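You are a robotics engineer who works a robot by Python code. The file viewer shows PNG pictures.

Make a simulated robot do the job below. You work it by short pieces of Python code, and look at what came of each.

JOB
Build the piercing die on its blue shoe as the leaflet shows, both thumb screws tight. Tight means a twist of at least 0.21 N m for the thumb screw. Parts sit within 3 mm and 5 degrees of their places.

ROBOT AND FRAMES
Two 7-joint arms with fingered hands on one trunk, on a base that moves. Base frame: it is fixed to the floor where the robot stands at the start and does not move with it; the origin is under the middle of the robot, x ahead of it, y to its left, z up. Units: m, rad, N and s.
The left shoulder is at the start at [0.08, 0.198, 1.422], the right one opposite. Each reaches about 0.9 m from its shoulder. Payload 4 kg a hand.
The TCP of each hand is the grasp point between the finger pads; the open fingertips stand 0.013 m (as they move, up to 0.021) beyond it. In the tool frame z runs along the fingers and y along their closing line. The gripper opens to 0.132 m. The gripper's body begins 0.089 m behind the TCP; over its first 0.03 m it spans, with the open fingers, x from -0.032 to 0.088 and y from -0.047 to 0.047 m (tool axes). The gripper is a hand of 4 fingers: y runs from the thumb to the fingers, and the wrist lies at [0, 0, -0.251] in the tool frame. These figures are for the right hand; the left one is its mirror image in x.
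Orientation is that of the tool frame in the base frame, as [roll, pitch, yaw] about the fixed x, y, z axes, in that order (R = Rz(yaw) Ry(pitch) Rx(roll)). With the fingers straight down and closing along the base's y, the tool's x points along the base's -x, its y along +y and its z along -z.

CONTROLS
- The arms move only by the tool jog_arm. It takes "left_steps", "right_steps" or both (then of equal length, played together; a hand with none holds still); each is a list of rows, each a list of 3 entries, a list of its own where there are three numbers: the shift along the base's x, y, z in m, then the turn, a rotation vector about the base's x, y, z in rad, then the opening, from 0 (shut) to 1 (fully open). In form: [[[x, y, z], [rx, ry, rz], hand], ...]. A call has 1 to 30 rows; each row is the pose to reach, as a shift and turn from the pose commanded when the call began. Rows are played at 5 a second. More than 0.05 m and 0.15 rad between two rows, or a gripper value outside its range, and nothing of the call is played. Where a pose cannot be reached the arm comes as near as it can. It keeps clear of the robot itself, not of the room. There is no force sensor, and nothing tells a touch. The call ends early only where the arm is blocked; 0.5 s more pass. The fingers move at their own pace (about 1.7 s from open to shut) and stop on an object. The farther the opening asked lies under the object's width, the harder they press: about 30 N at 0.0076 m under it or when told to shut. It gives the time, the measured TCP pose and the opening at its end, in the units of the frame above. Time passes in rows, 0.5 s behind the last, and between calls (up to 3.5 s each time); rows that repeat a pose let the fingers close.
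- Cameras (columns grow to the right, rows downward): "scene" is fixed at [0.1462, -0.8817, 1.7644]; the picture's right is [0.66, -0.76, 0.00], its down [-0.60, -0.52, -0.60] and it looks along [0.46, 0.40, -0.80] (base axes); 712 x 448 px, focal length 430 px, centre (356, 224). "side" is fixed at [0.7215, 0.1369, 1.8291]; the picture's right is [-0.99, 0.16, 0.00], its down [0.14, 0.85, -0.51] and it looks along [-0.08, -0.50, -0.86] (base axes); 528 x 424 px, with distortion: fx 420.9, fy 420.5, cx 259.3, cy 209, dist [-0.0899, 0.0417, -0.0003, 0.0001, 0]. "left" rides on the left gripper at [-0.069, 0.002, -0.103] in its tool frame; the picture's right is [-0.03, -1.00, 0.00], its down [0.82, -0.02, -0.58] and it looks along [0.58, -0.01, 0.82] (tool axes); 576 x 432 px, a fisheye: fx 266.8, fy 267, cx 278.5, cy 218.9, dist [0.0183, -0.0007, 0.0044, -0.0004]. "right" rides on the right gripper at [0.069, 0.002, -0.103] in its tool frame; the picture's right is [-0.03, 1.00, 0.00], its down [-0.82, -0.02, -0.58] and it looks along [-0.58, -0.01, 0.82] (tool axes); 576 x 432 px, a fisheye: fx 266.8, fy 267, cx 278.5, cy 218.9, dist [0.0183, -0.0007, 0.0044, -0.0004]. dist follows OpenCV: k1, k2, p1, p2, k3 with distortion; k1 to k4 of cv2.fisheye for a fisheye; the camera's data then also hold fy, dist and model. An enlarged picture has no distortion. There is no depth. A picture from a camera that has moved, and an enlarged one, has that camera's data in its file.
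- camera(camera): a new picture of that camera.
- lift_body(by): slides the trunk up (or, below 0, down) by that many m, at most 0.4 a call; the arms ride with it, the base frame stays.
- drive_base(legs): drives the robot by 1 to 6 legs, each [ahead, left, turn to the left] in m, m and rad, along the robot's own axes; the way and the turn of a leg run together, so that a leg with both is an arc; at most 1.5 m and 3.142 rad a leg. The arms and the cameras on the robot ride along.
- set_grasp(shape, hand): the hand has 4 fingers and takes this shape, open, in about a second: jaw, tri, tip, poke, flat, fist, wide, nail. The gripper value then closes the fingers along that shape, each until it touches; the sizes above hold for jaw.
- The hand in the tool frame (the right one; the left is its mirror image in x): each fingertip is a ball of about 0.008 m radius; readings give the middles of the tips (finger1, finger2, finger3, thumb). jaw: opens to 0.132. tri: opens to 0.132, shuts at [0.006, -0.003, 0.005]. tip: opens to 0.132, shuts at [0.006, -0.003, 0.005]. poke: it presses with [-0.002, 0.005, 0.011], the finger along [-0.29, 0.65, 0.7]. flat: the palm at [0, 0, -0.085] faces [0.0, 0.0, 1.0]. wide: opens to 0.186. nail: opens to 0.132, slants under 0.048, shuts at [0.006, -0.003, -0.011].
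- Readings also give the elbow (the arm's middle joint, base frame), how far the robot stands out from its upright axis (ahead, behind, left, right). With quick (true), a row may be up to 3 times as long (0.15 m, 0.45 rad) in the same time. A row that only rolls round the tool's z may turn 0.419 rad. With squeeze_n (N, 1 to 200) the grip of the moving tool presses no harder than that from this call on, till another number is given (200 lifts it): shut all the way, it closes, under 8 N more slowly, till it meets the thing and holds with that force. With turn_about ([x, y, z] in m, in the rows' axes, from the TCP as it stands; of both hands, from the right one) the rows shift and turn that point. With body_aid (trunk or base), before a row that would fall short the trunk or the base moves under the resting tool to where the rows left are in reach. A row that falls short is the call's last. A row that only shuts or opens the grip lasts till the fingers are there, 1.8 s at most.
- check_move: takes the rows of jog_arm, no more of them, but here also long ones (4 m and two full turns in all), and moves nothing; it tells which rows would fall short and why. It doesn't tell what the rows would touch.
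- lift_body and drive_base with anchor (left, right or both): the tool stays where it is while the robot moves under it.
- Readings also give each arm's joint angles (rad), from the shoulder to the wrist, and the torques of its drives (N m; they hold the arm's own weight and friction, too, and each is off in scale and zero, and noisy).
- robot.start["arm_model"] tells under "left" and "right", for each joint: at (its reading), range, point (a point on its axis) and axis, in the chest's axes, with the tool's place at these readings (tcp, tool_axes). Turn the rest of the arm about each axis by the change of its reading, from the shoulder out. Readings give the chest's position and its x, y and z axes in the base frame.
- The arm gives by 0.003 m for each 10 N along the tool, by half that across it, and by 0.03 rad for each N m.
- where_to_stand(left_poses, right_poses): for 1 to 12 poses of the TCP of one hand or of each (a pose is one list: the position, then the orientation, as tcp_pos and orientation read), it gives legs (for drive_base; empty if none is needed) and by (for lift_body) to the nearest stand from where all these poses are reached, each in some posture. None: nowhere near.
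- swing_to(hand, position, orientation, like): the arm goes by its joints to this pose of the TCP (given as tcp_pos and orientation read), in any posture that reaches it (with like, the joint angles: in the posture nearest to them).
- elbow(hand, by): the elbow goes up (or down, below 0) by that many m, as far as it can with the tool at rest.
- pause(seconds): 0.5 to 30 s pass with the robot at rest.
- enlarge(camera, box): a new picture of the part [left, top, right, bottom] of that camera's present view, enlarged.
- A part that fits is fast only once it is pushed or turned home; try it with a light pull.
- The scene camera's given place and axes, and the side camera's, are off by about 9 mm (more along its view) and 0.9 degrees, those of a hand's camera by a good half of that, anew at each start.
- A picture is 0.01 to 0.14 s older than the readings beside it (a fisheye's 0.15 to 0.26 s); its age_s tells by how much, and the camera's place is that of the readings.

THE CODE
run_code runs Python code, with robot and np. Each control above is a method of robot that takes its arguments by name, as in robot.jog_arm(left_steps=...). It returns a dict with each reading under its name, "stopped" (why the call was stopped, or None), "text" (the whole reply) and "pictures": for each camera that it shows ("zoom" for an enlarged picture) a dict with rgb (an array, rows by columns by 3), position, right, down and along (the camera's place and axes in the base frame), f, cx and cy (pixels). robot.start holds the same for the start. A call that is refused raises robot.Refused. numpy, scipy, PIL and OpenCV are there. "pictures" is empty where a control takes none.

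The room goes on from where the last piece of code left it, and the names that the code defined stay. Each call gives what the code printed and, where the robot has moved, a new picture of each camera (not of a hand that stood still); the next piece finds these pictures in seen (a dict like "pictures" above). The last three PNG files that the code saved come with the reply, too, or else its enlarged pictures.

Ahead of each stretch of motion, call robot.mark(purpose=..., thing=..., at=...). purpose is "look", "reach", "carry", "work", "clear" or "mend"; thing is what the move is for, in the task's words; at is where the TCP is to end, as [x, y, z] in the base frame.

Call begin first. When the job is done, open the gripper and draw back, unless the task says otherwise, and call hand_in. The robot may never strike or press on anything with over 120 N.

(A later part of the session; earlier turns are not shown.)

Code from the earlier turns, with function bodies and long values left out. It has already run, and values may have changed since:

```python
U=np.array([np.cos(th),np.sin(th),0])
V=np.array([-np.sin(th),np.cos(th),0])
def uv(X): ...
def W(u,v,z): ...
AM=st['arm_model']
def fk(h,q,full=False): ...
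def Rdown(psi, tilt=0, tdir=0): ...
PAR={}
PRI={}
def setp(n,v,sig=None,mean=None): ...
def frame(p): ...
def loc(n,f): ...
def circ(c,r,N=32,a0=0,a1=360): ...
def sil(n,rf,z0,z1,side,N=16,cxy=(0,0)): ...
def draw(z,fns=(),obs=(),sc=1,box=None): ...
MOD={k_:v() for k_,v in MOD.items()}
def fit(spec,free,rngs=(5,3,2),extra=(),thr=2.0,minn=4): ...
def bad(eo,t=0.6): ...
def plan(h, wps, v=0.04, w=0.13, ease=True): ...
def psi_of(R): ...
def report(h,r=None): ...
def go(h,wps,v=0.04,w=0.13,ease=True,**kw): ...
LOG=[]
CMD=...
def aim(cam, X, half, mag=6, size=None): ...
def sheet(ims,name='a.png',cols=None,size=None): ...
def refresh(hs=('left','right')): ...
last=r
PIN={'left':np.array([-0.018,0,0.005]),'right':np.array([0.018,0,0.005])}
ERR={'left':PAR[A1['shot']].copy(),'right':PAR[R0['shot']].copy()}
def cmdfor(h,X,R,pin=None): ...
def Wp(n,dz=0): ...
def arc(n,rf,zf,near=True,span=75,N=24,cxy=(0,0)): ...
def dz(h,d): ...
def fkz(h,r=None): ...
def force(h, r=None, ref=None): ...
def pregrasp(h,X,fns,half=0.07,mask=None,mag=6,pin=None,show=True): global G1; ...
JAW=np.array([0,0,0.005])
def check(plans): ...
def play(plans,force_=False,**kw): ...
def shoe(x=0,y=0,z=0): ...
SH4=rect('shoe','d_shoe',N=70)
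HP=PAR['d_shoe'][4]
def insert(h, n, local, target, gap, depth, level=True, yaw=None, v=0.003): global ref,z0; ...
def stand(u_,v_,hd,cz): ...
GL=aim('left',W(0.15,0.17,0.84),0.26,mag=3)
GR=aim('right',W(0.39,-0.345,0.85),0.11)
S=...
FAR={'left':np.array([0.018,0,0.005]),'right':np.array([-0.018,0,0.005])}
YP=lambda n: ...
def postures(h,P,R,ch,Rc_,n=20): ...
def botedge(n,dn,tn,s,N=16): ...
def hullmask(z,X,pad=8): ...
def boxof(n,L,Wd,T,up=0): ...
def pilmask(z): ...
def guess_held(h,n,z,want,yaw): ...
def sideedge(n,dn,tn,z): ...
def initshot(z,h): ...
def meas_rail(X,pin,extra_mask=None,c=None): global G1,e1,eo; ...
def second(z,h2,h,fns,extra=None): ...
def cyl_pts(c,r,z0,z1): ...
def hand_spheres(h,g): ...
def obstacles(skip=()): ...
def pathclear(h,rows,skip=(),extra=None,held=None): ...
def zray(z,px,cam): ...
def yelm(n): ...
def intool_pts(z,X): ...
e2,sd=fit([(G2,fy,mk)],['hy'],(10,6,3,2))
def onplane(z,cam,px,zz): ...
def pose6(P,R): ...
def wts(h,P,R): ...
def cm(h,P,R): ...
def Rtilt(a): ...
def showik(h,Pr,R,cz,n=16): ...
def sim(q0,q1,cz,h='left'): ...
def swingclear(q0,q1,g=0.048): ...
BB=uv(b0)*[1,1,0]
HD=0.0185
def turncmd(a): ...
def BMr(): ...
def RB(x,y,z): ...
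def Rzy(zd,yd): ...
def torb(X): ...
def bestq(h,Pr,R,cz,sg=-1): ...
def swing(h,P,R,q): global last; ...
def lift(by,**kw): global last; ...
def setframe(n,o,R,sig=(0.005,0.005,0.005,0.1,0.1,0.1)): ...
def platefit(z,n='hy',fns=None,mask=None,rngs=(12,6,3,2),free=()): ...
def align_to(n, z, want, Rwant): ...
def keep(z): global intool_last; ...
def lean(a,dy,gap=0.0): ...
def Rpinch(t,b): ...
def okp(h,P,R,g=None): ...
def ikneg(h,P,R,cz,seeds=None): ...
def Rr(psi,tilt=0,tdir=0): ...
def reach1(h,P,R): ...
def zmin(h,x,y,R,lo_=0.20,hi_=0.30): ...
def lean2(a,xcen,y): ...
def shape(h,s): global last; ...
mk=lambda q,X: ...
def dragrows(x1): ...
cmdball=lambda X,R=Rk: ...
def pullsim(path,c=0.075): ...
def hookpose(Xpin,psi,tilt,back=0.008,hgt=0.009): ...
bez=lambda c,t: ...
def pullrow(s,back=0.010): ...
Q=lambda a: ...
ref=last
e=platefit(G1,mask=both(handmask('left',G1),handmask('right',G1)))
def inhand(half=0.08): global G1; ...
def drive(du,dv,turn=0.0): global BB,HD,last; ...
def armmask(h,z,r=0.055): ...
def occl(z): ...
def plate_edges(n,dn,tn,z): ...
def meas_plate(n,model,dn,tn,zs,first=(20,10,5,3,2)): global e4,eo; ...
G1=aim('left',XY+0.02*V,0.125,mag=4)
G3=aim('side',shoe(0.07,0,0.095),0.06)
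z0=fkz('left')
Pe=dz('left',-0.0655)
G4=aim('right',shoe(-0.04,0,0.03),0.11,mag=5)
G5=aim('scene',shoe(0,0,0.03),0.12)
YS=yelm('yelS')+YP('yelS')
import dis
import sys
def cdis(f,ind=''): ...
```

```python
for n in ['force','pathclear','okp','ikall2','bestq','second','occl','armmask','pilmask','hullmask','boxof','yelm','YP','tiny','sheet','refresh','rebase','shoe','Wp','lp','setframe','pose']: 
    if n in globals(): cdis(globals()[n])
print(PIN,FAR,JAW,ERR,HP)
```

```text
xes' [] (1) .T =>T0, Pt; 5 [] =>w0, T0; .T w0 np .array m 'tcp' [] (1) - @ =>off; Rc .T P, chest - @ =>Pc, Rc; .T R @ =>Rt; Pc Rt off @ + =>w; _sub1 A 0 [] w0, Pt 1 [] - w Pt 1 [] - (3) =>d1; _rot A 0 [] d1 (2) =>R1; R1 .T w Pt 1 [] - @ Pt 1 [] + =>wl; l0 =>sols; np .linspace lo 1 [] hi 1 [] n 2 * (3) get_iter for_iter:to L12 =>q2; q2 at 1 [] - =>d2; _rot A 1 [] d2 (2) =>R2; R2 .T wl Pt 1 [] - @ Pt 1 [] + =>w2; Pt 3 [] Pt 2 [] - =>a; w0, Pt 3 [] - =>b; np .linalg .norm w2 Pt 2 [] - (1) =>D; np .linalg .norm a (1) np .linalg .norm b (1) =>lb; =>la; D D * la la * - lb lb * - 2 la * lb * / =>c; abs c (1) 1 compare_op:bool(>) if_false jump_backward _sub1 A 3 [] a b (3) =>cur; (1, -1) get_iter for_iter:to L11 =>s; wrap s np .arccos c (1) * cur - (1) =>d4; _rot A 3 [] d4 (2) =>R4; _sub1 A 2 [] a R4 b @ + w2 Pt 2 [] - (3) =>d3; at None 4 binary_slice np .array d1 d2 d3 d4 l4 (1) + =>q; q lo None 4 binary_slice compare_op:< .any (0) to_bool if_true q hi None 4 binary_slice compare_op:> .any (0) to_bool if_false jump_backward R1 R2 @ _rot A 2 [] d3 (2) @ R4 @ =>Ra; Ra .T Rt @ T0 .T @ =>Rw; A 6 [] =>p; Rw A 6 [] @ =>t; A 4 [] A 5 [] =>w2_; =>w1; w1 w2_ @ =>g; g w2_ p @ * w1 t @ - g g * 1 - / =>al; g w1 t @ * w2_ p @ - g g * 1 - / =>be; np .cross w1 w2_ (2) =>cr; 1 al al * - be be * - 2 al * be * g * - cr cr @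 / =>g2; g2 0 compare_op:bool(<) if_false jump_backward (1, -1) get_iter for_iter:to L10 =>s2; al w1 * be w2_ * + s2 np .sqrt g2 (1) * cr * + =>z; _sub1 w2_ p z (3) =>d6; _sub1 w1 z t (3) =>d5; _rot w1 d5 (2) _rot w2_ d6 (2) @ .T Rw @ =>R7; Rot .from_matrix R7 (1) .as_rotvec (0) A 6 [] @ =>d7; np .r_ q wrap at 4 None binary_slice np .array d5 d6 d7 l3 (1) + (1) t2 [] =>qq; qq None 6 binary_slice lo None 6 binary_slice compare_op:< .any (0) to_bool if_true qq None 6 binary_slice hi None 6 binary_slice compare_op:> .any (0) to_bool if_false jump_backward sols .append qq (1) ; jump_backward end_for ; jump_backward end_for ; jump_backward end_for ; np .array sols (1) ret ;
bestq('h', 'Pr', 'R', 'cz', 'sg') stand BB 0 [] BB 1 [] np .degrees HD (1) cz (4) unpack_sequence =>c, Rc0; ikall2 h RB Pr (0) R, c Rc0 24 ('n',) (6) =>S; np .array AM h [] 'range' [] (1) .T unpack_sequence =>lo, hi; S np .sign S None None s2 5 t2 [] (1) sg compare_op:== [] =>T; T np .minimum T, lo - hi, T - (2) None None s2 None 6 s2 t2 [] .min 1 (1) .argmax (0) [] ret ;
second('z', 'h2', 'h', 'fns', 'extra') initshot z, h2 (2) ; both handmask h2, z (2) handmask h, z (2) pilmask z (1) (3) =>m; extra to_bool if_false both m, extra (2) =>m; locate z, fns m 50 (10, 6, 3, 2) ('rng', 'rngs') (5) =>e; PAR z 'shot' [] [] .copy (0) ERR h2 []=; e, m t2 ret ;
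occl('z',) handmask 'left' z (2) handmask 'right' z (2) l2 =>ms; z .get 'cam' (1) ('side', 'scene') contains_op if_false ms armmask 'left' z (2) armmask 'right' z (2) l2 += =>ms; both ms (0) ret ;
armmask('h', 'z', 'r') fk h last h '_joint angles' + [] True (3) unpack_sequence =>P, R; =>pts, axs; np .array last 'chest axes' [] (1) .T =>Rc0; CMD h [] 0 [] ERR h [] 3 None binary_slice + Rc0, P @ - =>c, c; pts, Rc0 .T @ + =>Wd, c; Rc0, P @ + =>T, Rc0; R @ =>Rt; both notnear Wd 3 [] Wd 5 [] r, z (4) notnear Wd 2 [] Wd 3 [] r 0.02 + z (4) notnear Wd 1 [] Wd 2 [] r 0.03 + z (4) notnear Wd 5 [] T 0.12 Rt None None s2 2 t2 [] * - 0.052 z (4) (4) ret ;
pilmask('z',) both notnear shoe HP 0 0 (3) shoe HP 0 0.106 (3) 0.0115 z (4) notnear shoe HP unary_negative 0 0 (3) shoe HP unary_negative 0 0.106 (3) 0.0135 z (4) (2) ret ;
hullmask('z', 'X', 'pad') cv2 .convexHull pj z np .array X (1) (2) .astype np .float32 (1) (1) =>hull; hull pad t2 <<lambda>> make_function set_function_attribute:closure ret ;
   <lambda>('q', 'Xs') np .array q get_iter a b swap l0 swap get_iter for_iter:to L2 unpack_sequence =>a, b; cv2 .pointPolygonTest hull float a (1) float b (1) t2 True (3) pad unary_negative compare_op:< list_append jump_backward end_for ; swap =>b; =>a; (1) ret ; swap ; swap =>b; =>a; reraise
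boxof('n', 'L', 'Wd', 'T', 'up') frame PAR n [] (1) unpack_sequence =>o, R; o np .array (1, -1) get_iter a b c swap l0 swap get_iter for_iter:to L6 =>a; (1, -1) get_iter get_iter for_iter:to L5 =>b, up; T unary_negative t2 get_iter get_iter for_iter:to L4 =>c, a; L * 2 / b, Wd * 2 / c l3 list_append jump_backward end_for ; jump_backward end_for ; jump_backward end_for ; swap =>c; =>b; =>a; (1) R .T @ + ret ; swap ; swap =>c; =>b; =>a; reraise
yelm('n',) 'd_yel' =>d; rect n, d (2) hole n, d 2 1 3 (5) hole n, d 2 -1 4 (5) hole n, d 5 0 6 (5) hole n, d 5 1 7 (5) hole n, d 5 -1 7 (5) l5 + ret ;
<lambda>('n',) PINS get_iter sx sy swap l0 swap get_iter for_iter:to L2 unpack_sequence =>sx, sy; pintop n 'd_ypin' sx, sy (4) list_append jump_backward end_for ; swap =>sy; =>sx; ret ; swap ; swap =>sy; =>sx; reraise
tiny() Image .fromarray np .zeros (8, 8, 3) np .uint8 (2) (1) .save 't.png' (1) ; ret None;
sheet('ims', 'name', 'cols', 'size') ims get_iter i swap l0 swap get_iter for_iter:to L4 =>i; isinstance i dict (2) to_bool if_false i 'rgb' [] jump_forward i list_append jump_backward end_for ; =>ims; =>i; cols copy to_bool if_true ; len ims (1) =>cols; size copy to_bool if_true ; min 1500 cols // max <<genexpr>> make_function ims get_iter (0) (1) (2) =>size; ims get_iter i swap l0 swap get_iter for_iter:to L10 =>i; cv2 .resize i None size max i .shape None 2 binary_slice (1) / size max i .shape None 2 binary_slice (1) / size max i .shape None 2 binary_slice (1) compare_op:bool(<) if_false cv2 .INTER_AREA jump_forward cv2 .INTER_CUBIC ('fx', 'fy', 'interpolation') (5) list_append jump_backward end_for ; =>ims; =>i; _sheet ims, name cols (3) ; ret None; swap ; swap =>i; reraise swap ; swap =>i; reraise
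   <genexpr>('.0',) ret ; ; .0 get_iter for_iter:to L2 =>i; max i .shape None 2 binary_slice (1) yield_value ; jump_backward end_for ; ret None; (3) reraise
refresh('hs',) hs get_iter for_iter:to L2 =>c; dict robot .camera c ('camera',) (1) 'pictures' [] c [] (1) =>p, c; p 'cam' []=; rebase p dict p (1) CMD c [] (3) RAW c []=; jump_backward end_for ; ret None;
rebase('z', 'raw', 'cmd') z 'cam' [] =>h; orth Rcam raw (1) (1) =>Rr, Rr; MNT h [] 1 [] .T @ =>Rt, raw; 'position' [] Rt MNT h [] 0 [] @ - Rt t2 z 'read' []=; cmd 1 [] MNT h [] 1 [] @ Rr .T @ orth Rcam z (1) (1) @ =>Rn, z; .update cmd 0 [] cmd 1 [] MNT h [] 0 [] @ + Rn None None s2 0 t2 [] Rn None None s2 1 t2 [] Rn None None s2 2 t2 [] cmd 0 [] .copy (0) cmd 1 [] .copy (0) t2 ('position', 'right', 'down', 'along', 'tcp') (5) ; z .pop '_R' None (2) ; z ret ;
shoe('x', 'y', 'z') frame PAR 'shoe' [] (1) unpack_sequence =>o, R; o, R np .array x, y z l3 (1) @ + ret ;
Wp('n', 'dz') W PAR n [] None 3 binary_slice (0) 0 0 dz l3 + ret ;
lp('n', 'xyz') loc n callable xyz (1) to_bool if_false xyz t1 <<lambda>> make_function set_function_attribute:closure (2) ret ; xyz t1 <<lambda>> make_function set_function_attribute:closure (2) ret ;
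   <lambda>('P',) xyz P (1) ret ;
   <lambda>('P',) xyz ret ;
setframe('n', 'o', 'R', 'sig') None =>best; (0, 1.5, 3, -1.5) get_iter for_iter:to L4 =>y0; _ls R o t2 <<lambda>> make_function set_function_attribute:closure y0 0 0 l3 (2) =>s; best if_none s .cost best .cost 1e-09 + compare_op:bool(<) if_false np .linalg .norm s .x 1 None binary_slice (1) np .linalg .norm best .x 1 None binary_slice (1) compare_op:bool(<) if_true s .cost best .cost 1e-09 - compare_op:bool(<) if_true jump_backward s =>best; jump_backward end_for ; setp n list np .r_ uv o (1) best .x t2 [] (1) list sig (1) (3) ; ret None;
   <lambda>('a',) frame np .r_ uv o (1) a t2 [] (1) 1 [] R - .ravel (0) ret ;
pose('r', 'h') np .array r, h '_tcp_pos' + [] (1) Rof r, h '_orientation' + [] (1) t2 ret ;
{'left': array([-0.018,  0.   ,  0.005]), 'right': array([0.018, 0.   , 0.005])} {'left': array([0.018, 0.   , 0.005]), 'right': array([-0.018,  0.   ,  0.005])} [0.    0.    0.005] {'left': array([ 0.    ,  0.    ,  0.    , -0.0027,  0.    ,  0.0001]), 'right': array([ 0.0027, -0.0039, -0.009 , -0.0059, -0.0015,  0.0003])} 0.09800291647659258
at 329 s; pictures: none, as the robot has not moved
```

```python
for n in ['cmdfor','play','check','aim','initshot','force','pathclear','okp','Rdown','fkz']: cdis(globals()[n])
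```

```text
cmdfor('h', 'X', 'R', 'pin') pin if_not_none PIN h [] jump_forward pin =>pin; np .array X (1) rv ERR h [] None 3 binary_slice (1) R @ pin @ - ERR h [] 3 None binary_slice - ret ;
play('plans', 'force_') check plans (1) unpack_sequence =>ok, t; ok to_bool if_true force_ to_bool if_true RuntimeError 'not played: ' t + (1) raise_varargs _play plans t1 m0 kw dict_merge (1) =>r; plans get_iter for_iter:to L3 =>h, r; 'time' [] TMOVE h []=; jump_backward end_for ; r 'stopped' [] to_bool if_false plans get_iter for_iter:to L5 =>h; pose r, h (2) CMD h [] 2 [] t1 + CMD h []=; jump_backward end_for ; RuntimeError r 'stopped' [] (1) raise_varargs r ret ;
check('plans',) max <<genexpr>> make_function plans .values (0) get_iter (0) (1) =>n, plans; .items (0) get_iter h p swap m0 swap get_iter for_iter:to L2 unpack_sequence =>h, p; h, p p -1 [] l1 n len p (1) - * + map_add jump_backward end_for ; =>plans; =>h; =>p; sorted set np .linspace 0 n 1 - min n 30 (2) (3) .round (0) .astype int (1) (1) (1) =>ii; ii get_iter i swap l0 swap get_iter for_iter:to L5 =>i; all i t1 <<genexpr>> make_function set_function_attribute:closure plans .items (0) get_iter (0) (1) to_bool if_true jump_backward i list_append jump_backward end_for ; =>ii; =>i; robot .check_move () m0 plans .items (0) get_iter h p i swap m0 swap get_iter for_iter:to L9 unpack_sequence =>h, p; h '_steps' + torows h, ii get_iter i swap l0 swap get_iter for_iter:to L8 =>i, p; i [] list_append jump_backward end_for ; swap =>i; (2) map_add jump_backward end_for ; swap =>i; =>p; =>h; dict_merge (1) 'text' [] =>t; t .startswith 'every row is in reach' (1) '\n' .join <<genexpr>> make_function t .split '\n' (1) get_iter (0) (1) t2 ret ; swap ; swap =>p; =>h; reraise swap ; swap =>i; reraise swap ; swap =>i; reraise swap ; swap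 =>i; =>p; =>h; reraise
   <genexpr>('.0',) ret ; ; .0 get_iter for_iter:to L2 =>p; len p (1) yield_value ; jump_backward end_for ; ret None; (3) reraise
   <genexpr>('.0',) ret ; ; .0 get_iter for_iter:to L2 unpack_sequence =>h, p; np .linalg .norm rlog p i [] 1 [] CMD h [] 1 [] .T @ (1) (1) 3.1 compare_op:< yield_value ; jump_backward end_for ; ret None; (3) reraise
   <genexpr>('.0',) ret ; ; .0 get_iter for_iter:to L3 =>l; 'fingertips at' l contains_op if_true jump_backward l yield_value ; jump_backward end_for ; ret None; (3) reraise
aim('cam', 'X', 'half', 'mag', 'size') RAW cam [] =>p; np .array X (1) p 'position' [] - =>d; np .linalg .norm d (1) =>D, d; D / =>a; p 'right' [] a, a p 'right' [] @ * - =>rt, rt; np .linalg .norm rt (1) /= =>rt; np .cross a, rt (2) =>dn, p; 'f' [] mag * =>f; 0.08604651162790698 0.0831353919239905 ('scene', 'side') c2 .get cam 0.14382022471910114 (2) D * =>span; int np .ceil half, span / 0.92 / (1) (1) =>n; np .arange n (1) n 1 - 2 / - 2 * half * n / =>g; g get_iter i j swap l0 swap get_iter for_iter:to L4 =>i, g; get_iter get_iter for_iter:to L3 =>j; zoomat cam np .array X (1) i, rt * + j dn * + mag (3) list_append jump_backward end_for ; jump_backward end_for ; =>tiles; =>i; =>j; tiles .sort <<lambda>> make_function ('key',) (1) ; int 2 half * D / f * (1) =>s; virt tiles np .stack rt, dn a l3 1 (2) f s 2 / s 2 / s s (7) ret ; swap ; swap =>j; =>i; reraise
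   <lambda>('t',) t 'f' [] ret ;
initshot('z', 'h') z 'shot' [] PAR contains_op if_false ERR h [] .copy (0) PAR z 'shot' [] []=; k0 PRI contains_op if_false PRI k0 [] PRI z 'shot' [] []=; ret None; ret None; ret None;
force('h', 'r', 'ref') r copy to_bool if_true ; last =>r; fk h, r h '_joint angles' + [] True (3) unpack_sequence =>P, R; =>pts, axs; np .cross axs, P pts - (2) =>J; np .array r, h '_joint torques' + [] (1) np .array ref, h '_joint torques' + [] (1) - =>d; np .linalg .lstsq J, d None ('rcond',) (3) 0 [] unary_negative ret ;
pathclear('h', 'rows', 'skip', 'extra', 'held') obstacles skip (1) =>O; extra to_bool if_false O .update extra .items (0) get_iter k v swap m0 swap get_iter for_iter:to L2 unpack_sequence =>k, v; k cKDTree v (1) map_add jump_backward end_for ; swap =>v; =>k; (1) ; O get_iter k swap m0 swap get_iter for_iter:to L5 =>k, k; (9, 0) map_add jump_backward end_for ; =>out; =>k; CMD h [] =>prev; enumerate rows (1) get_iter for_iter:to L16 unpack_sequence =>i; unpack_sequence =>p, R; =>g; (0.5, 1) get_iter for_iter:to L15 =>t; prev 0 [] t, p prev 0 [] - * + =>pp, t; 1 compare_op:bool(==) if_false R jump_forward rv 0.5 rlog R, prev 1 [] .T @ (1) * (1) prev 1 [] @ =>RR; held if_not_none hand_spheres h, g (2) jump_forward np .vstack hand_spheres h, g (2) held l2 (1) =>S; tob pp ERR h [] 3 None binary_slice + S None None s2 None 3 s2 t2 [] RR .T @ + (1) =>X; O .items (0) get_iter for_iter:to L14 unpack_sequence =>k; =>T; T .query X (1) 0 [] S None None s2 3 t2 [] - .min (0) =>c; c out, k [] 0 [] compare_op:bool(<) if_true jump_backward c i t2 out, k []=; jump_backward end_for ; jump_backward end_for ; p, R g t3 =>prev; jump_backward end_for ; print out .items (0) get_iter k c i swap m0 swap get_iter for_iter:to L19 unpack_sequence =>k; unpack_sequence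 =>c; =>i; c 0.05 compare_op:bool(<) if_true jump_backward k round c 1000 * (1) i t2 map_add jump_backward end_for ; swap =>i; =>c; =>k; 'rows' len rows (1) (3) ; ret None; swap ; swap =>v; =>k; reraise swap ; swap =>k; reraise swap ; swap =>i; =>c; =>k; reraise
okp('h', 'P', 'R', 'g') robot .check_move () m0 h '_steps' + torows h, P R, g if_not_none CMD h [] 2 [] jump_forward g t3 l1 (2) m1 dict_merge (1) 'text' [] =>t; 'no clear posture' t contains_op if_false ret None; t .startswith 'every' (1) to_bool if_false ret 'ok'; re .search 'trunk moved by (-?[\\d.]+)' t (2) =>m, m; to_bool if_false float m .group 1 (1) (1) ret ; 'another posture' t contains_op if_false 'other posture' ret ; t None 200 binary_slice ret ;
Rdown('psi', 'tilt', 'tdir') np .radians psi (1) th + =>a; np .array np .cos a (1) np .sin a (1) 0 l3 (1) =>x; np .array l0 (0, 0, -1.0) list_extend (1) =>z; np .cross z, x (2) =>y; np .stack x, y z l3 1 (2) =>R; tilt to_bool if_false np .radians tdir (1) th + =>b; np .array np .cos b (1) np .sin b (1) 0 l3 (1) =>d; Rot .from_rotvec np .cross z, d (2) np .radians tilt (1) * (1) .as_matrix (0) R @ =>R; R ret ;
fkz('h', 'r') r copy to_bool if_true ; last =>r; fk h, r h '_joint angles' + [] (2) unpack_sequence =>p, R; p ret ;
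at 329 s; pictures: none, as the robot has not moved
```

```python
for f in MOD['spr1']: cdis(f) if False else None
print(len(MOD['spr1']),PAR['spr1'],PRI.get('spr1'),PAR['d_spr1'])
X4=W(-0.07,-0.417,0.84)
Zs=aim('scene',X4,0.06); Zd=aim('side',X4,0.06)
setp('spr4',[-0.07,-0.417,0.859,0],[0.02,0.02,0.0005,1e-4]); setp('d_spr4',[0.0099,0.0047],[0.0001,0.0001])
def sprm(n,d='d_spr1',H=0.038,lo=0.036):
    return [loc(n,lambda P:circ([0,0,0],P[d][0],40)),loc(n,lambda P:circ([0,0,0],P[d][1],24)),sil(n,lambda P:P[d][0],-lo,-0.002,1),sil(n,lambda P:P[d][0],-lo,-0.002,-1),arc(n,lambda P:P[d][0],-H)]
MOD['spr4']=sprm('spr4')
Z1=aim('side',Wp('spr1',-0.02),0.04)
sheet([draw(Zs,MOD['spr4']),draw(Zd,MOD['spr4']),draw(Z1,MOD['spr1'])],'a.png',3,500)
```

```text
3 [ 0.2368  0.1104  0.8591 -0.    ] (array([ 0.2287,  0.1067,  0.866 , -0.    ]), array([0.01, 0.01, 0.01, 0.  ])) [0.0099 0.0047]
at 329 s; pictures: a.png
```

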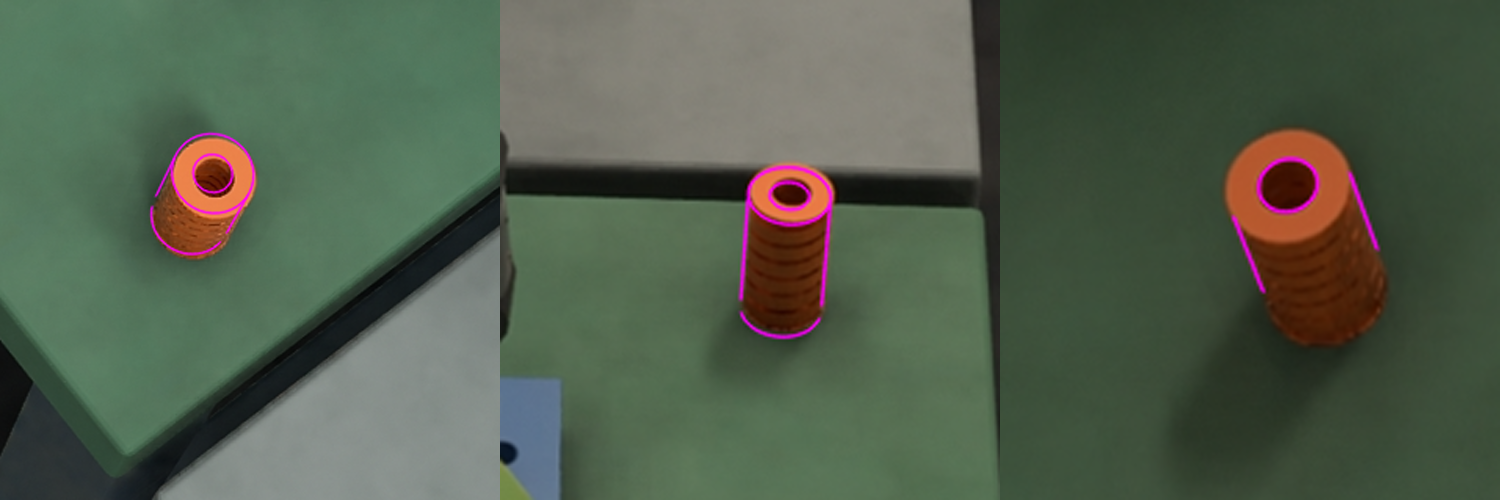

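```python
eo,sd=fit([(Zs,MOD['spr4']),(Zd,MOD['spr4'])],['spr4'],(8,4,2,2)); print(PAR['spr4'],sd,bad(eo))
for n in('spr1','spr2','spr3'): MOD[n]=sprm(n)
def pinW(sx,sy,z=0):   # sx: sign in v, sy: sign in u
    o,R=frame(PAR['yelS']); return o+R@np.array([sx*0.058,-sy*0.0155,z])
for a in((1,1),(1,-1),(-1,1),(-1,-1)): print(a,uv(pinW(*a)))
def tryq(h,X,psi,cz=None,sg=None,pin=None,tilt=0,tdir=0):
    R=Rdown(psi,tilt,tdir); P=cmdfor(h,X,R,pin)
    return okp(h,P,R)
for nm,h,X,ps in[('spr1','left',Wp('spr1',-0.008),(270,300,330)),('spr2','left',Wp('spr2',-0.008),(270,300,325,360)),('spr4','right',Wp('spr4',-0.008),(180,215,240,270,300)),
   ('B','left',pinW(1,-1,0.03),(240,270)),('A','left',pinW(1,1,0.03),(300,325)),('C','left',pinW(-1,1,0.03),(395,)),('D','right',pinW(-1,-1,0.03),(270,300)),('Cr','right',pinW(-1,1,0.03),(215,240,270))]:
    print(nm,[(p,tryq(h,X,p)) for p in ps])
print(last['left_joint angles'],last['right_joint angles'],last['chest position'])
sheet([draw(Zs,MOD['spr4'],eo),draw(Zd,MOD['spr4'],eo)],'a.png',2,500)
```

```text
[-0.0705 -0.4182  0.8592  0.    ] {'spr4': array([0.0001, 0.0001, 0.0002, 0.0001])} [('side2', 0.7), ('side4', 1.2)]
(1, 1) [0.0205 0.0529 0.886 ]
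(1, -1) [-0.0105  0.0527  0.886 ]
(-1, 1) [ 0.0213 -0.0631  0.886 ]
(-1, -1) [-0.0096 -0.0633  0.886 ]
spr1 [(270, 'ok'), (300, 'ok'), (330, 'ok')]
spr2 [(270, 'ok'), (300, 'ok'), (325, 'ok'), (360, -0.15)]
spr4 [(180, 'ok'), (215, 'ok'), (240, 'ok'), (270, 'ok'), (300, 'ok')]
B [(240, 'ok'), (270, 'ok')]
A [(300, 'ok'), (325, 'ok')]
C [(395, 'ok')]
D [(270, None), (300, None)]
Cr [(215, None), (240, None), (270, None)]
[-0.548, -0.609, 1.121, 1.11, 0.649, -1.972, -1.953] [0.044, -0.515, 1.072, 1.339, 2.215, 2.423, -0.881] [0.2419, -0.4038, 1.4227]
at 329 s; pictures: scene, side, a.png
```

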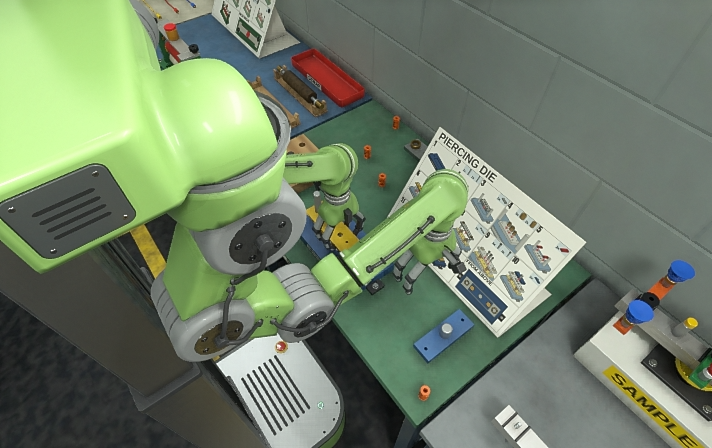

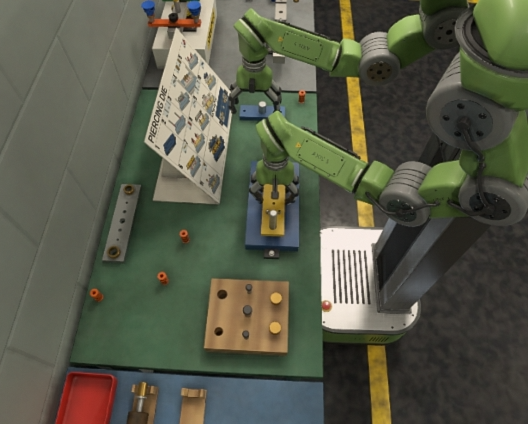

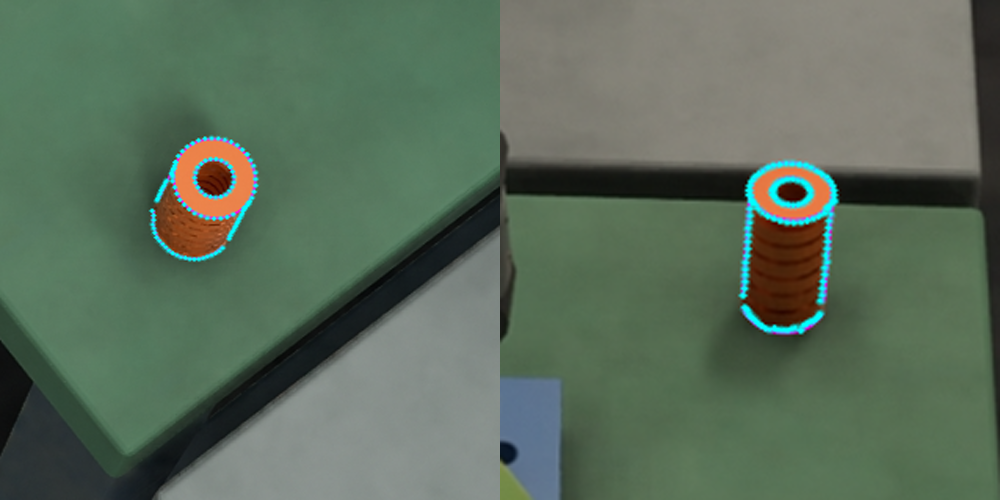

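```python
RL=Rdown(270); RR=Rdown(270)
HL=cmdfor('left',Wp('spr1',0.012),RL); HR=cmdfor('right',Wp('spr4',0.012),RR)
p0=CMD['left'][0]
# dry plan
sv=CMD['left']; CMD['left']=(sv[0],sv[1],0.072)
rl=plan('left',[(p0+[0,0,0.035],None,0.072,0.02),(W(0.09,0.02,0.945),RL,0.05),(HL+[0,0,0.035]-0.03*U,RL,0.036),(HL,RL,0.036,0.02)])
pathclear('left',rl); CMD['left']=sv
rr=plan('right',[(W(-0.02,-0.34,0.945),RR,0.06),(HR+[0,0,0.03]+0.01*V,RR,0.036),(HR,RR,0.036,0.02)])
pathclear('right',rr)
print(check({'left':rl,'right':rr})[0],len(rl),len(rr))
```

```text
{'leaf': (36, 5), 'spr1': (12, 10), 'pB': (20, 0)} rows 11
{} rows 8
True 11 8
at 329 s; pictures: scene, side
```

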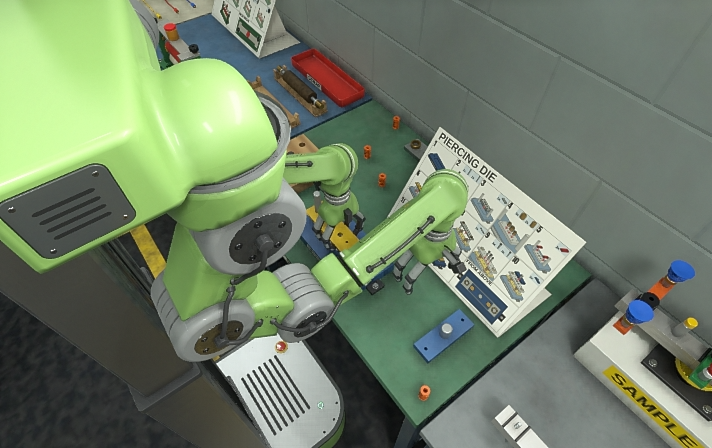

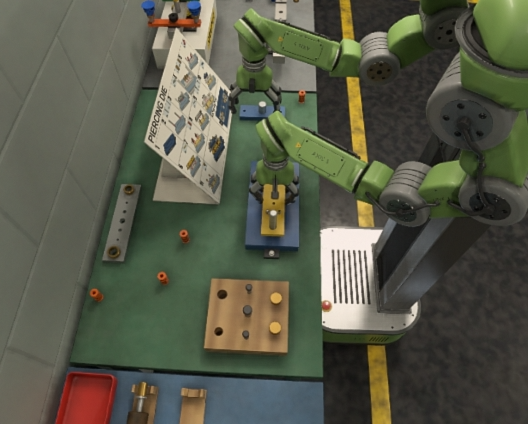

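```python
robot.mark(purpose='clear',thing='yellow stripper plate',at=[float(x) for x in p0+[0,0,0.035]])
go('left',[(None,None,0.072)],ease=False)
print(last['left_fingertips'])
robot.mark(purpose='reach',thing='orange springs',at=[float(x) for x in HL])
rl=plan('left',[(p0+[0,0,0.035],None,0.072,0.02),(W(0.09,0.02,0.945),RL,0.05),(HL+[0,0,0.035]-0.03*U,RL,0.036),(HL,RL,0.036,0.02)])
play({'left':rl,'right':rr})
e,dL=pregrasp('left',Wp('spr1',-0.008),MOD['spr1'],half=0.04,show=False); GL=G1
e2,dR=pregrasp('right',Wp('spr4',-0.008),MOD['spr4'],half=0.04,show=False); GR=G1
sheet([draw(GL,MOD['spr1'],e),draw(GR,MOD['spr4'],e2)],'a.png',2,600)
```

```text
left t 330.2 cmd [ 0.0085 -0.0037  0.8827] psi 270.4 read-cmd mm [-2.  -0.4  1. ] rot [-0.001  0.004 -0.003] open 0.0719 chest z 1.4232
   q [-0.546, -0.606, 1.117, 1.108, 0.651, -1.97, -1.958] tau [2.87, 4.08, 10.46, 5.77, -0.23, 0.03, -0.06]
[[-0.0177, 0.0442, 0.0045], [0.0186, 0.0439, 0.0049], [0.0185, -0.0443, 0.0058], [-0.0188, -0.0446, 0.0048]]
STOPPED stopped in row 5 (right hand): the arm was blocked (arm near the robot's body); the commanded pose is now the measured one []
left t 331.5 cmd [0.2395 0.0929 0.876 ] psi 270.0 read-cmd mm [-209.1  -90.5   47.8] rot [-0.007  0.001  0.004] open 0.0355 chest z 1.4261
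   q [-0.496, -0.597, 1.229, 1.066, 0.716, -2.087, -1.944] tau [2.59, 3.69, 11.42, 6.22, -0.21, 0.06, -0.03]
right t 331.5 cmd [-0.065  -0.3976  0.876 ] psi 270.0 read-cmd mm [73.5 89.6 74.7] rot [ 0.005 -0.005 -0.023] open 0.0565 chest z 1.4261
   q [0.29, -0.71, 1.068, 1.491, 2.285, 2.339, -1.115] tau [-1.89, 5.65, 12.22, 4.6, 0.03, 0.26, 0.19]
Traceback (most recent call last):
  File "code216", line 6, in <module>
    play({'left':rl,'right':rr})
    ~~~~^^^^^^^^^^^^^^^^^^^^^^^^
  File "code57", line 17, in play
    raise RuntimeError(r['stopped'])
RuntimeError: stopped in row 5 (right hand): the arm was blocked (arm near the robot's body); the commanded pose is now the measured one
at 332 s; pictures: scene, right, left, side
```

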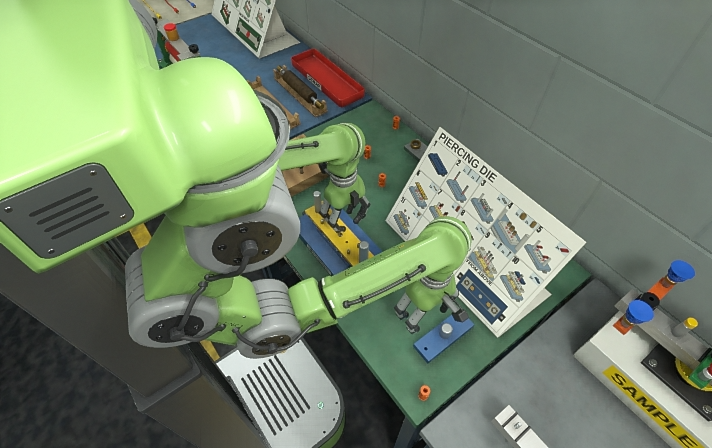

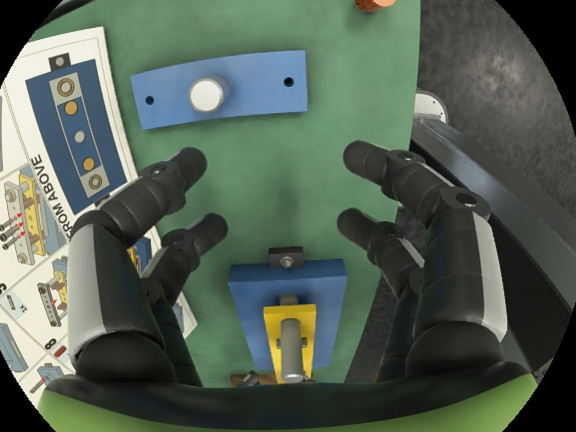

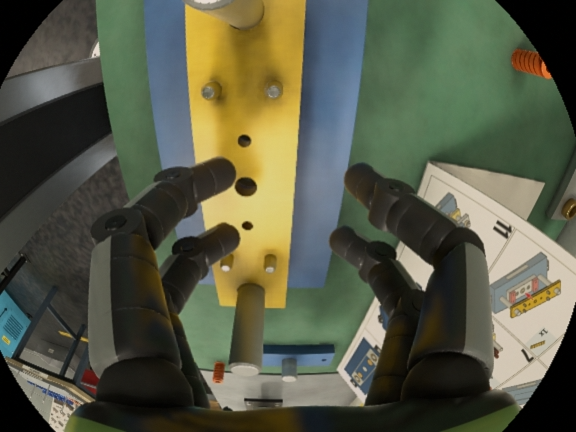

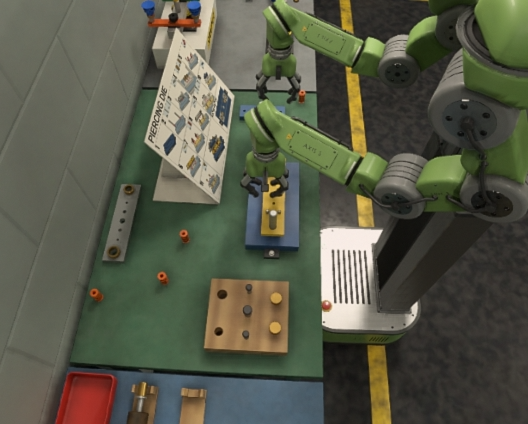

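```python
np.set_printoptions(linewidth=170,suppress=True)
print(np.array(AM['right']['range']).T)
report('right'); report('left')
def fam(h,P,R,cz=None,bb=None):
    bb=BB if bb is None else bb
    c,Rc0=stand(bb[0],bb[1],np.degrees(HD),cz or last['chest position'][2])
    return ikall2(h,RB(*uv(P)) ,R,c,Rc0,n=24)
cdis(stand); cdis(RB)
S=fam('right',HR,RR); S=S[S[:,5]>0]; print(np.round(S[np.argsort(S[:,1])],2))
S=fam('right',*CMD['right'][:2]); S=S[S[:,5]>0]; print(np.round(S[np.argsort(S[:,1])],2))
```

```text
[[-1.8675 -1.1519 -0.4538  0.0349 -2.8623 -2.8623 -3.002 ]
 [ 1.8675  2.1642  1.6581  2.5656  2.8623  2.8623  3.002 ]]
right t 331.5 cmd [ 0.0085 -0.308   0.9507] psi 268.7 read-cmd mm [0. 0. 0.] rot [0. 0. 0.] open 0.0565 chest z 1.4261
   q [0.29, -0.71, 1.068, 1.491, 2.285, 2.339, -1.115] tau [-1.89, 5.65, 12.22, 4.6, 0.03, 0.26, 0.19]
left t 331.5 cmd [0.0304 0.0024 0.9238] psi 270.3 read-cmd mm [0. 0. 0.] rot [0. 0. 0.] open 0.0355 chest z 1.4261
   q [-0.496, -0.597, 1.229, 1.066, 0.716, -2.087, -1.944] tau [2.59, 3.69, 11.42, 6.22, -0.21, 0.06, -0.03]
stand('u_', 'v_', 'hd', 'cz') W u_, v_ cz (3) rv 0 0 th np .radians hd (1) + l3 (1) t2 ret ;
RB('x', 'y', 'z') W BB (0) BMr (0) np .array x, y z l3 (1) @ + ret ;
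Traceback (most recent call last):
  File "code217", line 9, in <module>
    S=fam('right',HR,RR); S=S[S[:,5]>0]; print(np.round(S[np.argsort(S[:,1])],2))
                              ~^^^^^
IndexError: too many indices for array: array is 1-dimensional, but 2 were indexed
at 332 s; pictures: none, as the robot has not moved
```

```python
def fam(h,P,R,cz=None,du=0,dv=0,n=24,sg=None):
    c=np.array(last['chest position'])+du*U+dv*V; Rc0=np.array(last['chest axes']).T
    if cz: c[2]=cz
    S=ikall2(h,np.array(P),R,c,Rc0,n=n)
    if len(S)==0: return np.zeros((0,7))
    sg=np.sign(last[h+'_joint angles'][5]) if sg is None else sg
    S=S[np.sign(S[:,5])==sg]
    return S[np.argsort(S[:,1])]
print(np.round(fam('right',HR,RR),2))
print(np.round(fam('right',*CMD['right'][:2]),2))
# history of right-arm postures
for t,c,r in LOG:
    q=r['right_joint angles']
    if q[1]<-0.6: print(t,q,round(r['chest position'][2],3),r['stopped'] is not None)
```

```text
[[ 0.69 -1.08  1.64  0.81  2.65  1.64 -1.17]
 [ 0.69 -1.01  1.47  0.98  2.61  1.73 -1.21]
 [ 0.69 -0.94  1.33  1.11  2.57  1.81 -1.25]
 [ 0.69 -0.87  1.19  1.23  2.54  1.88 -1.28]
 [ 0.69 -0.8   1.05  1.34  2.51  1.95 -1.31]
 [ 0.69 -0.73  0.92  1.44  2.48  2.01 -1.34]
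 [ 0.69 -0.66  0.79  1.54  2.45  2.06 -1.37]
 [ 0.69 -0.59  0.66  1.63  2.42  2.11 -1.4 ]
 [ 0.69 -0.52  0.53  1.72  2.39  2.16 -1.43]
 [ 0.69 -0.45  0.4   1.8   2.37  2.19 -1.45]
 [ 0.69 -0.38  0.27  1.88  2.35  2.23 -1.47]
 [ 0.69 -0.31  0.14  1.96  2.33  2.25 -1.49]
 [ 0.69 -0.23  0.    2.04  2.32  2.27 -1.5 ]
 [ 0.69 -0.16 -0.13  2.11  2.31  2.28 -1.51]
 [ 0.69 -0.09 -0.27  2.18  2.31  2.28 -1.51]
 [ 0.69 -0.02 -0.41  2.24  2.32  2.27 -1.5 ]]
[[ 0.29 -1.01  1.6   1.06  2.48  2.01 -0.91]
 [ 0.29 -0.94  1.47  1.17  2.44  2.09 -0.96]
 [ 0.29 -0.87  1.34  1.27  2.39  2.17 -1.  ]
 [ 0.29 -0.8   1.22  1.36  2.35  2.24 -1.05]
 [ 0.29 -0.73  1.1   1.46  2.3   2.31 -1.1 ]
 [ 0.29 -0.66  0.98  1.55  2.25  2.38 -1.15]
 [ 0.29 -0.59  0.86  1.63  2.2   2.45 -1.2 ]
 [ 0.29 -0.52  0.74  1.71  2.15  2.52 -1.25]
 [ 0.29 -0.45  0.62  1.8   2.09  2.59 -1.3 ]
 [ 0.29 -0.38  0.5   1.88  2.04  2.66 -1.36]
 [ 0.29 -0.31  0.37  1.95  1.98  2.72 -1.42]
 [ 0.29 -0.23  0.25  2.03  1.92  2.79 -1.47]
 [ 0.29 -0.16  0.12  2.1   1.87  2.84 -1.52]]
7.1 [0.489, -0.691, 1.297, 1.443, 1.892, 2.812, -0.168] 1.422 False
8.8 [0.489, -0.691, 1.297, 1.442, 1.892, 2.812, -0.168] 1.422 False
10.8 [0.489, -0.691, 1.297, 1.442, 1.892, 2.812, -0.168] 1.422 False
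12.3 [0.489, -0.693, 1.297, 1.443, 1.892, 2.812, -0.169] 1.422 False
48.1 [0.583, -0.611, 0.606, 1.656, 2.47, 2.026, 0.229] 1.425 False
53.6 [0.485, -0.773, 0.871, 1.847, 2.171, 2.494, -0.264] 1.421 True
54.7 [0.489, -0.773, 0.871, 1.847, 2.175, 2.496, -0.267] 1.421 True
55.8 [0.405, -0.641, 0.859, 1.735, 2.161, 2.51, -0.195] 1.42 False
117.4 [-1.103, -0.611, 1.066, 1.197, 2.463, 2.03, 0.419] 1.433 False
156.6 [0.105, -0.96, 1.182, 1.637, 2.258, 2.361, -0.717] 1.424 True
159.3 [0.106, -0.953, 1.176, 1.648, 2.241, 2.386, -0.733] 1.421 False
160.6 [0.106, -0.955, 1.176, 1.648, 2.241, 2.386, -0.733] 1.422 False
164.4 [0.106, -0.955, 1.176, 1.648, 2.241, 2.386, -0.733] 1.422 False
167.6 [0.106, -0.955, 1.176, 1.648, 2.241, 2.386, -0.733] 1.421 False
169.5 [0.106, -0.955, 1.176, 1.648, 2.241, 2.386, -0.733] 1.421 False
174.0 [0.106, -0.958, 1.176, 1.653, 2.243, 2.384, -0.733] 1.421 False
175.9 [0.106, -0.958, 1.176, 1.653, 2.243, 2.384, -0.733] 1.421 False
177.6 [0.106, -0.956, 1.176, 1.653, 2.243, 2.384, -0.733] 1.421 False
182.3 [0.106, -0.93, 1.138, 1.665, 2.238, 2.391, -0.738] 1.425 False
185.1 [0.106, -0.93, 1.138, 1.665, 2.238, 2.391, -0.738] 1.425 False
186.3 [0.106, -0.93, 1.138, 1.665, 2.238, 2.391, -0.738] 1.425 False
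191.4 [0.106, -0.932, 1.138, 1.669, 2.238, 2.391, -0.738] 1.424 False
193.1 [0.106, -0.934, 1.138, 1.669, 2.238, 2.391, -0.738] 1.424 False
194.4 [0.106, -0.934, 1.138, 1.669, 2.238, 2.391, -0.738] 1.424 False
195.9 [0.106, -0.935, 1.138, 1.67, 2.238, 2.391, -0.738] 1.426 False
201.4 [0.106, -0.922, 1.124, 1.674, 2.234, 2.396, -0.742] 1.425 False
205.2 [0.106, -0.922, 1.124, 1.674, 2.234, 2.396, -0.742] 1.426 False
209.0 [0.105, -0.901, 1.096, 1.686, 2.227, 2.405, -0.747] 1.192 False
214.5 [0.105, -0.929, 1.14, 1.669, 2.231, 2.402, -0.745] 1.188 False
331.5 [0.29, -0.71, 1.068, 1.491, 2.285, 2.339, -1.115] 1.426 True
at 332 s; pictures: none, as the robot has not moved
```

```python
cdis(fk)
def jpath(h,q1,n=8,q0=None):
    q0=np.array(last[h+'_joint angles']) if q0 is None else np.array(q0); c=np.array(last['chest position']); Rc0=np.array(last['chest axes']).T; out=[]
    for a in np.linspace(0,1,n+1)[1:]:
        p,R=fk(h,q0+(np.array(q1)-q0)*a); out.append((c+Rc0@p,Rc0@R,CMD[h][2]))
    return out
HR2=HR+[0,0,0.02]
S=fam('right',HR2,RR); qR=S[np.argmin(abs(S[:,1]+0.33))]; print(qR)
for p,R,g in jpath('right',qR): print(uv(p),round(psi_of(R)),np.round(R[2,2],3))
RD=Rdown(270)
print(np.round(fam('right',cmdfor('right',pinW(-1,-1,0.05),RD),RD),2))
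print(np.round(fam('right',W(0.0,-0.23,0.98),RD),2))
```

```text
fk('h', 'q', 'full') AM h [] =>m; np .eye 3 (1) =>R; np .zeros 3 (1) =>t; l0 =>pts; l0 =>axs; range 7 (1) get_iter for_iter:to L2 =>i; np .array m 'axis' [] i [] (1) =>a, a; np .linalg .norm a (1) / =>a; np .array m 'point' [] i [] (1) =>p; pts .append R, p @ t + (1) ; axs .append R, a @ (1) ; Rot .from_rotvec a, q i [] m 'at' [] i [] - * (1) .as_matrix (0) =>Ri; R, p Ri, p @ - @ t + =>t, R; Ri @ =>R; jump_backward end_for ; R np .array m 'tcp' [] (1) @ t + =>P, R; np .array m 'tool_axes' [] (1) .T @ =>Rt; full to_bool if_false P, Rt np .array pts (1) np .array axs (1) t4 ret ; P, Rt t2 ret ;
[ 0.6945 -0.3052  0.1553  2.0103  2.2551  2.3671 -1.5666]
[ 0.0009 -0.3214  0.9416] 269 -1.0
[-0.0069 -0.3341  0.932 ] 269 -1.0
[-0.0153 -0.3463  0.9234] 269 -1.0
[-0.0243 -0.3578  0.9158] 269 -1.0
[-0.0338 -0.3687  0.9092] 269 -1.0
[-0.0438 -0.379   0.9037] 270 -1.0
[-0.0542 -0.3886  0.8993] 270 -1.0
[-0.0649 -0.3976  0.896 ] 270 -1.0
[[-0.61 -0.8   1.54  0.9   2.48  2.   -0.04]
 [-0.61 -0.73  1.38  1.05  2.43  2.1  -0.09]
 [-0.61 -0.66  1.24  1.17  2.38  2.18 -0.14]
 [-0.61 -0.59  1.1   1.29  2.33  2.26 -0.19]
 [-0.61 -0.52  0.97  1.39  2.28  2.34 -0.24]
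 [-0.61 -0.45  0.83  1.49  2.23  2.41 -0.29]
 [-0.61 -0.38  0.7   1.59  2.18  2.47 -0.34]
 [-0.61 -0.31  0.57  1.68  2.13  2.54 -0.39]
 [-0.61 -0.23  0.44  1.76  2.08  2.6  -0.44]
 [-0.61 -0.16  0.31  1.85  2.04  2.65 -0.48]
 [-0.61 -0.09  0.18  1.93  2.    2.69 -0.52]
 [-0.61 -0.02  0.04  2.    1.97  2.73 -0.55]
 [-0.61  0.05 -0.09  2.07  1.95  2.75 -0.57]
 [-0.61  0.12 -0.23  2.14  1.94  2.76 -0.58]
 [-0.61  0.19 -0.37  2.21  1.95  2.75 -0.57]]
[[ 0.01 -1.08  1.57  1.25  2.39  2.16 -0.74]
 [ 0.01 -1.01  1.46  1.33  2.34  2.24 -0.79]
 [ 0.01 -0.94  1.36  1.41  2.29  2.31 -0.84]
 [ 0.01 -0.87  1.25  1.49  2.24  2.39 -0.89]
 [ 0.01 -0.8   1.14  1.57  2.18  2.47 -0.95]
 [ 0.01 -0.73  1.03  1.65  2.12  2.55 -1.01]
 [ 0.01 -0.66  0.92  1.73  2.05  2.63 -1.08]
 [ 0.01 -0.59  0.81  1.8   1.97  2.73 -1.16]
 [ 0.01 -0.52  0.7   1.88  1.87  2.84 -1.26]]
at 332 s; pictures: none, as the robot has not moved
```

```python
print(last['left_fingertips'],last['left_opening'],last['right_fingertips'])
robot.mark(purpose='mend',thing='orange spring at the corner',at=[float(x) for x in HR2])
swing('right',HR2,RR,qR)
robot.mark(purpose='reach',thing='orange springs',at=[float(x) for x in HL])
rl=plan('left',[(W(0.09,0.02,0.94),RL,0.04),(HL+[0,0,0.035]-0.03*U,RL,0.036),(HL,RL,0.036,0.02)])
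rr=plan('right',[(HR,RR,0.036,0.006)])
pathclear('left',rl)
play({'left':rl,'right':rr})
e,dL=pregrasp('left',Wp('spr1',-0.008),MOD['spr1'],half=0.04,show=False); GL=G1
e2,dR=pregrasp('right',Wp('spr4',-0.008),MOD['spr4'],half=0.04,show=False); GR=G1
sheet([draw(GL,MOD['spr1'],e),draw(GR,MOD['spr4'],e2)],'a.png',2,600)
```

```text
[[-0.0181, 0.0154, 0.0003], [0.0187, 0.015, 0.0018], [0.0184, -0.0147, -0.0001], [-0.0181, -0.0208, 0.0018]] 0.0355 [[0.017, 0.0346, 0.004], [-0.0177, 0.0327, 0.0048], [-0.0182, -0.0331, 0.0048], [0.018, -0.0383, 0.0048]]
stopped (right hand): the arm was blocked; the commanded pose is now the measured one
right t 333.7 cmd [-0.065  -0.3976  0.896 ] psi 270.0 read-cmd mm [4.4 2.1 0.9] rot [ 0.004 -0.002  0.004] open 0.0469 chest z 1.422
   q [0.681, -0.738, 0.949, 1.503, 2.417, 2.121, -1.4] tau [-0.23, 2.51, 11.28, 4.78, 0.03, 0.16, 0.22]
Traceback (most recent call last):
  File "code220", line 3, in <module>
    swing('right',HR2,RR,qR)
    ~~~~~^^^^^^^^^^^^^^^^^^^
  File "code160", line 17, in swing
    if r['stopped']: CMD[h]=pose(r,h)+(CMD[h][2],); raise RuntimeError(r['stopped'])
                                                    ^^^^^^^^^^^^^^^^^^^^^^^^^^^^^^^^
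RuntimeError: stopped (right hand): the arm was blocked; the commanded pose is now the measured one
at 334 s; pictures: scene, right, left, side
```

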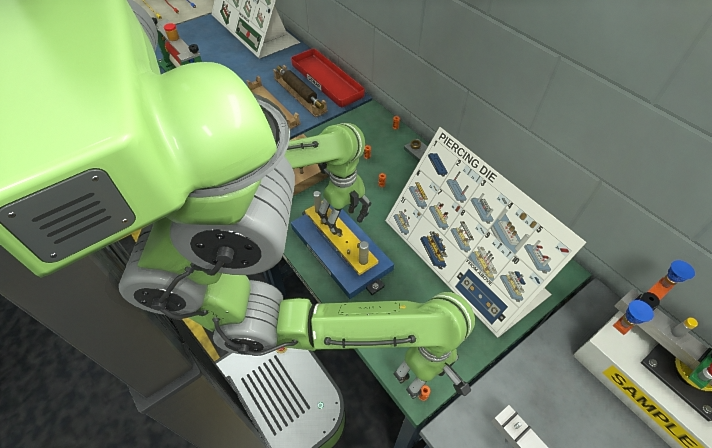

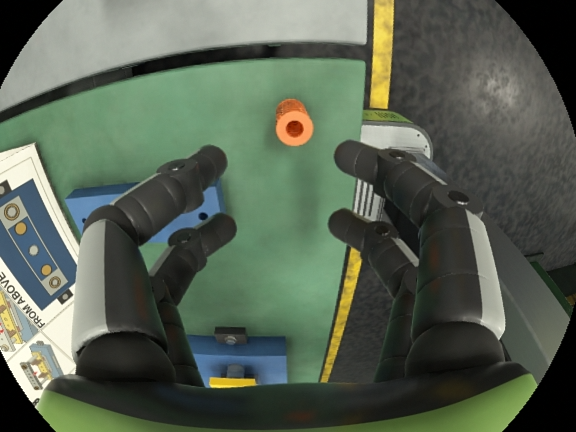

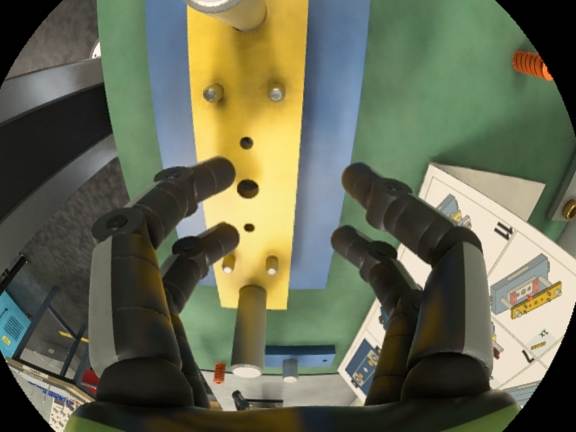

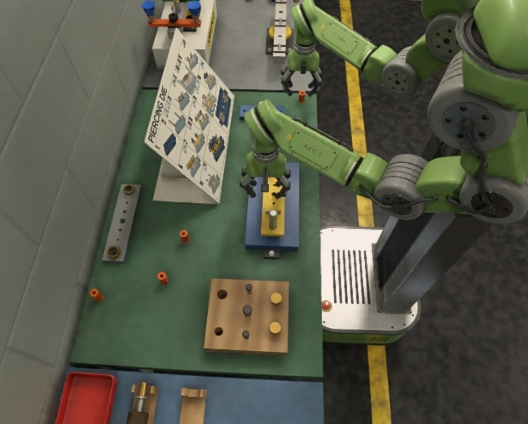

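```python
print({k:last[k] for k in last if k not in('pictures','text')})
z=robot.enlarge(camera='scene',box=[90,220,330,400])['pictures']['zoom']
z2=robot.enlarge(camera='side',box=[330,0,528,160])['pictures']['zoom']
sheet([z,z2],'a.png',2,750)
```

```text
{'stopped': 'stopped (right hand): the arm was blocked; the commanded pose is now the measured one', 'time': 333.7, 'left_tcp_pos': [0.621, -0.4456, 0.9235], 'left_orientation': [-3.141, -0.007, -1.781], 'left_opening': 0.0481, 'left_shape': 'jaw', 'left_fingertips': [[-0.0183, 0.0321, 0.0046], [0.0177, 0.0312, 0.0054], [0.0179, -0.0326, 0.0065], [-0.017, -0.0323, 0.0051]], 'left_joint angles': [-0.494, -0.602, 1.239, 1.068, 0.723, -2.101, -1.937], 'left_joint torques': [2.2, 4.18, 11.37, 5.88, -0.28, 0.11, 0.0], 'left_elbow': [0.3814, -0.2476, 1.1707], 'right_tcp_pos': [0.4476, -0.8152, 0.8969], 'right_orientation': [-3.14, 0.004, -1.781], 'right_opening': 0.0469, 'right_shape': 'jaw', 'right_fingertips': [[0.018, 0.0323, 0.0062], [-0.019, 0.0312, 0.0043], [-0.0173, -0.0306, 0.0053], [0.0176, -0.0301, 0.0049]], 'right_joint angles': [0.681, -0.738, 0.949, 1.503, 2.417, 2.121, -1.4], 'right_joint torques': [-0.23, 2.51, 11.28, 4.78, 0.03, 0.16, 0.22], 'right_elbow': [0.2521, -0.5791, 1.1406], 'trunk travel left (down, up)': [-0.831, 0.009], 'robot x, y, heading': [0.2406, -0.4011, -0.2], 'stands out': [0.45, 0.275, 0.319, 0.459], 'chest position': [0.2388, -0.4035, 1.422], 'chest axes': [[0.98, -0.1989, -0.0009], [0.1989, 0.98, 0.0004], [0.0008, -0.0006, 1.0]], 'stopped (right hand)': 'the arm was blocked; the commanded pose is now the measured one'}
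at 334 s; pictures: a.png
```

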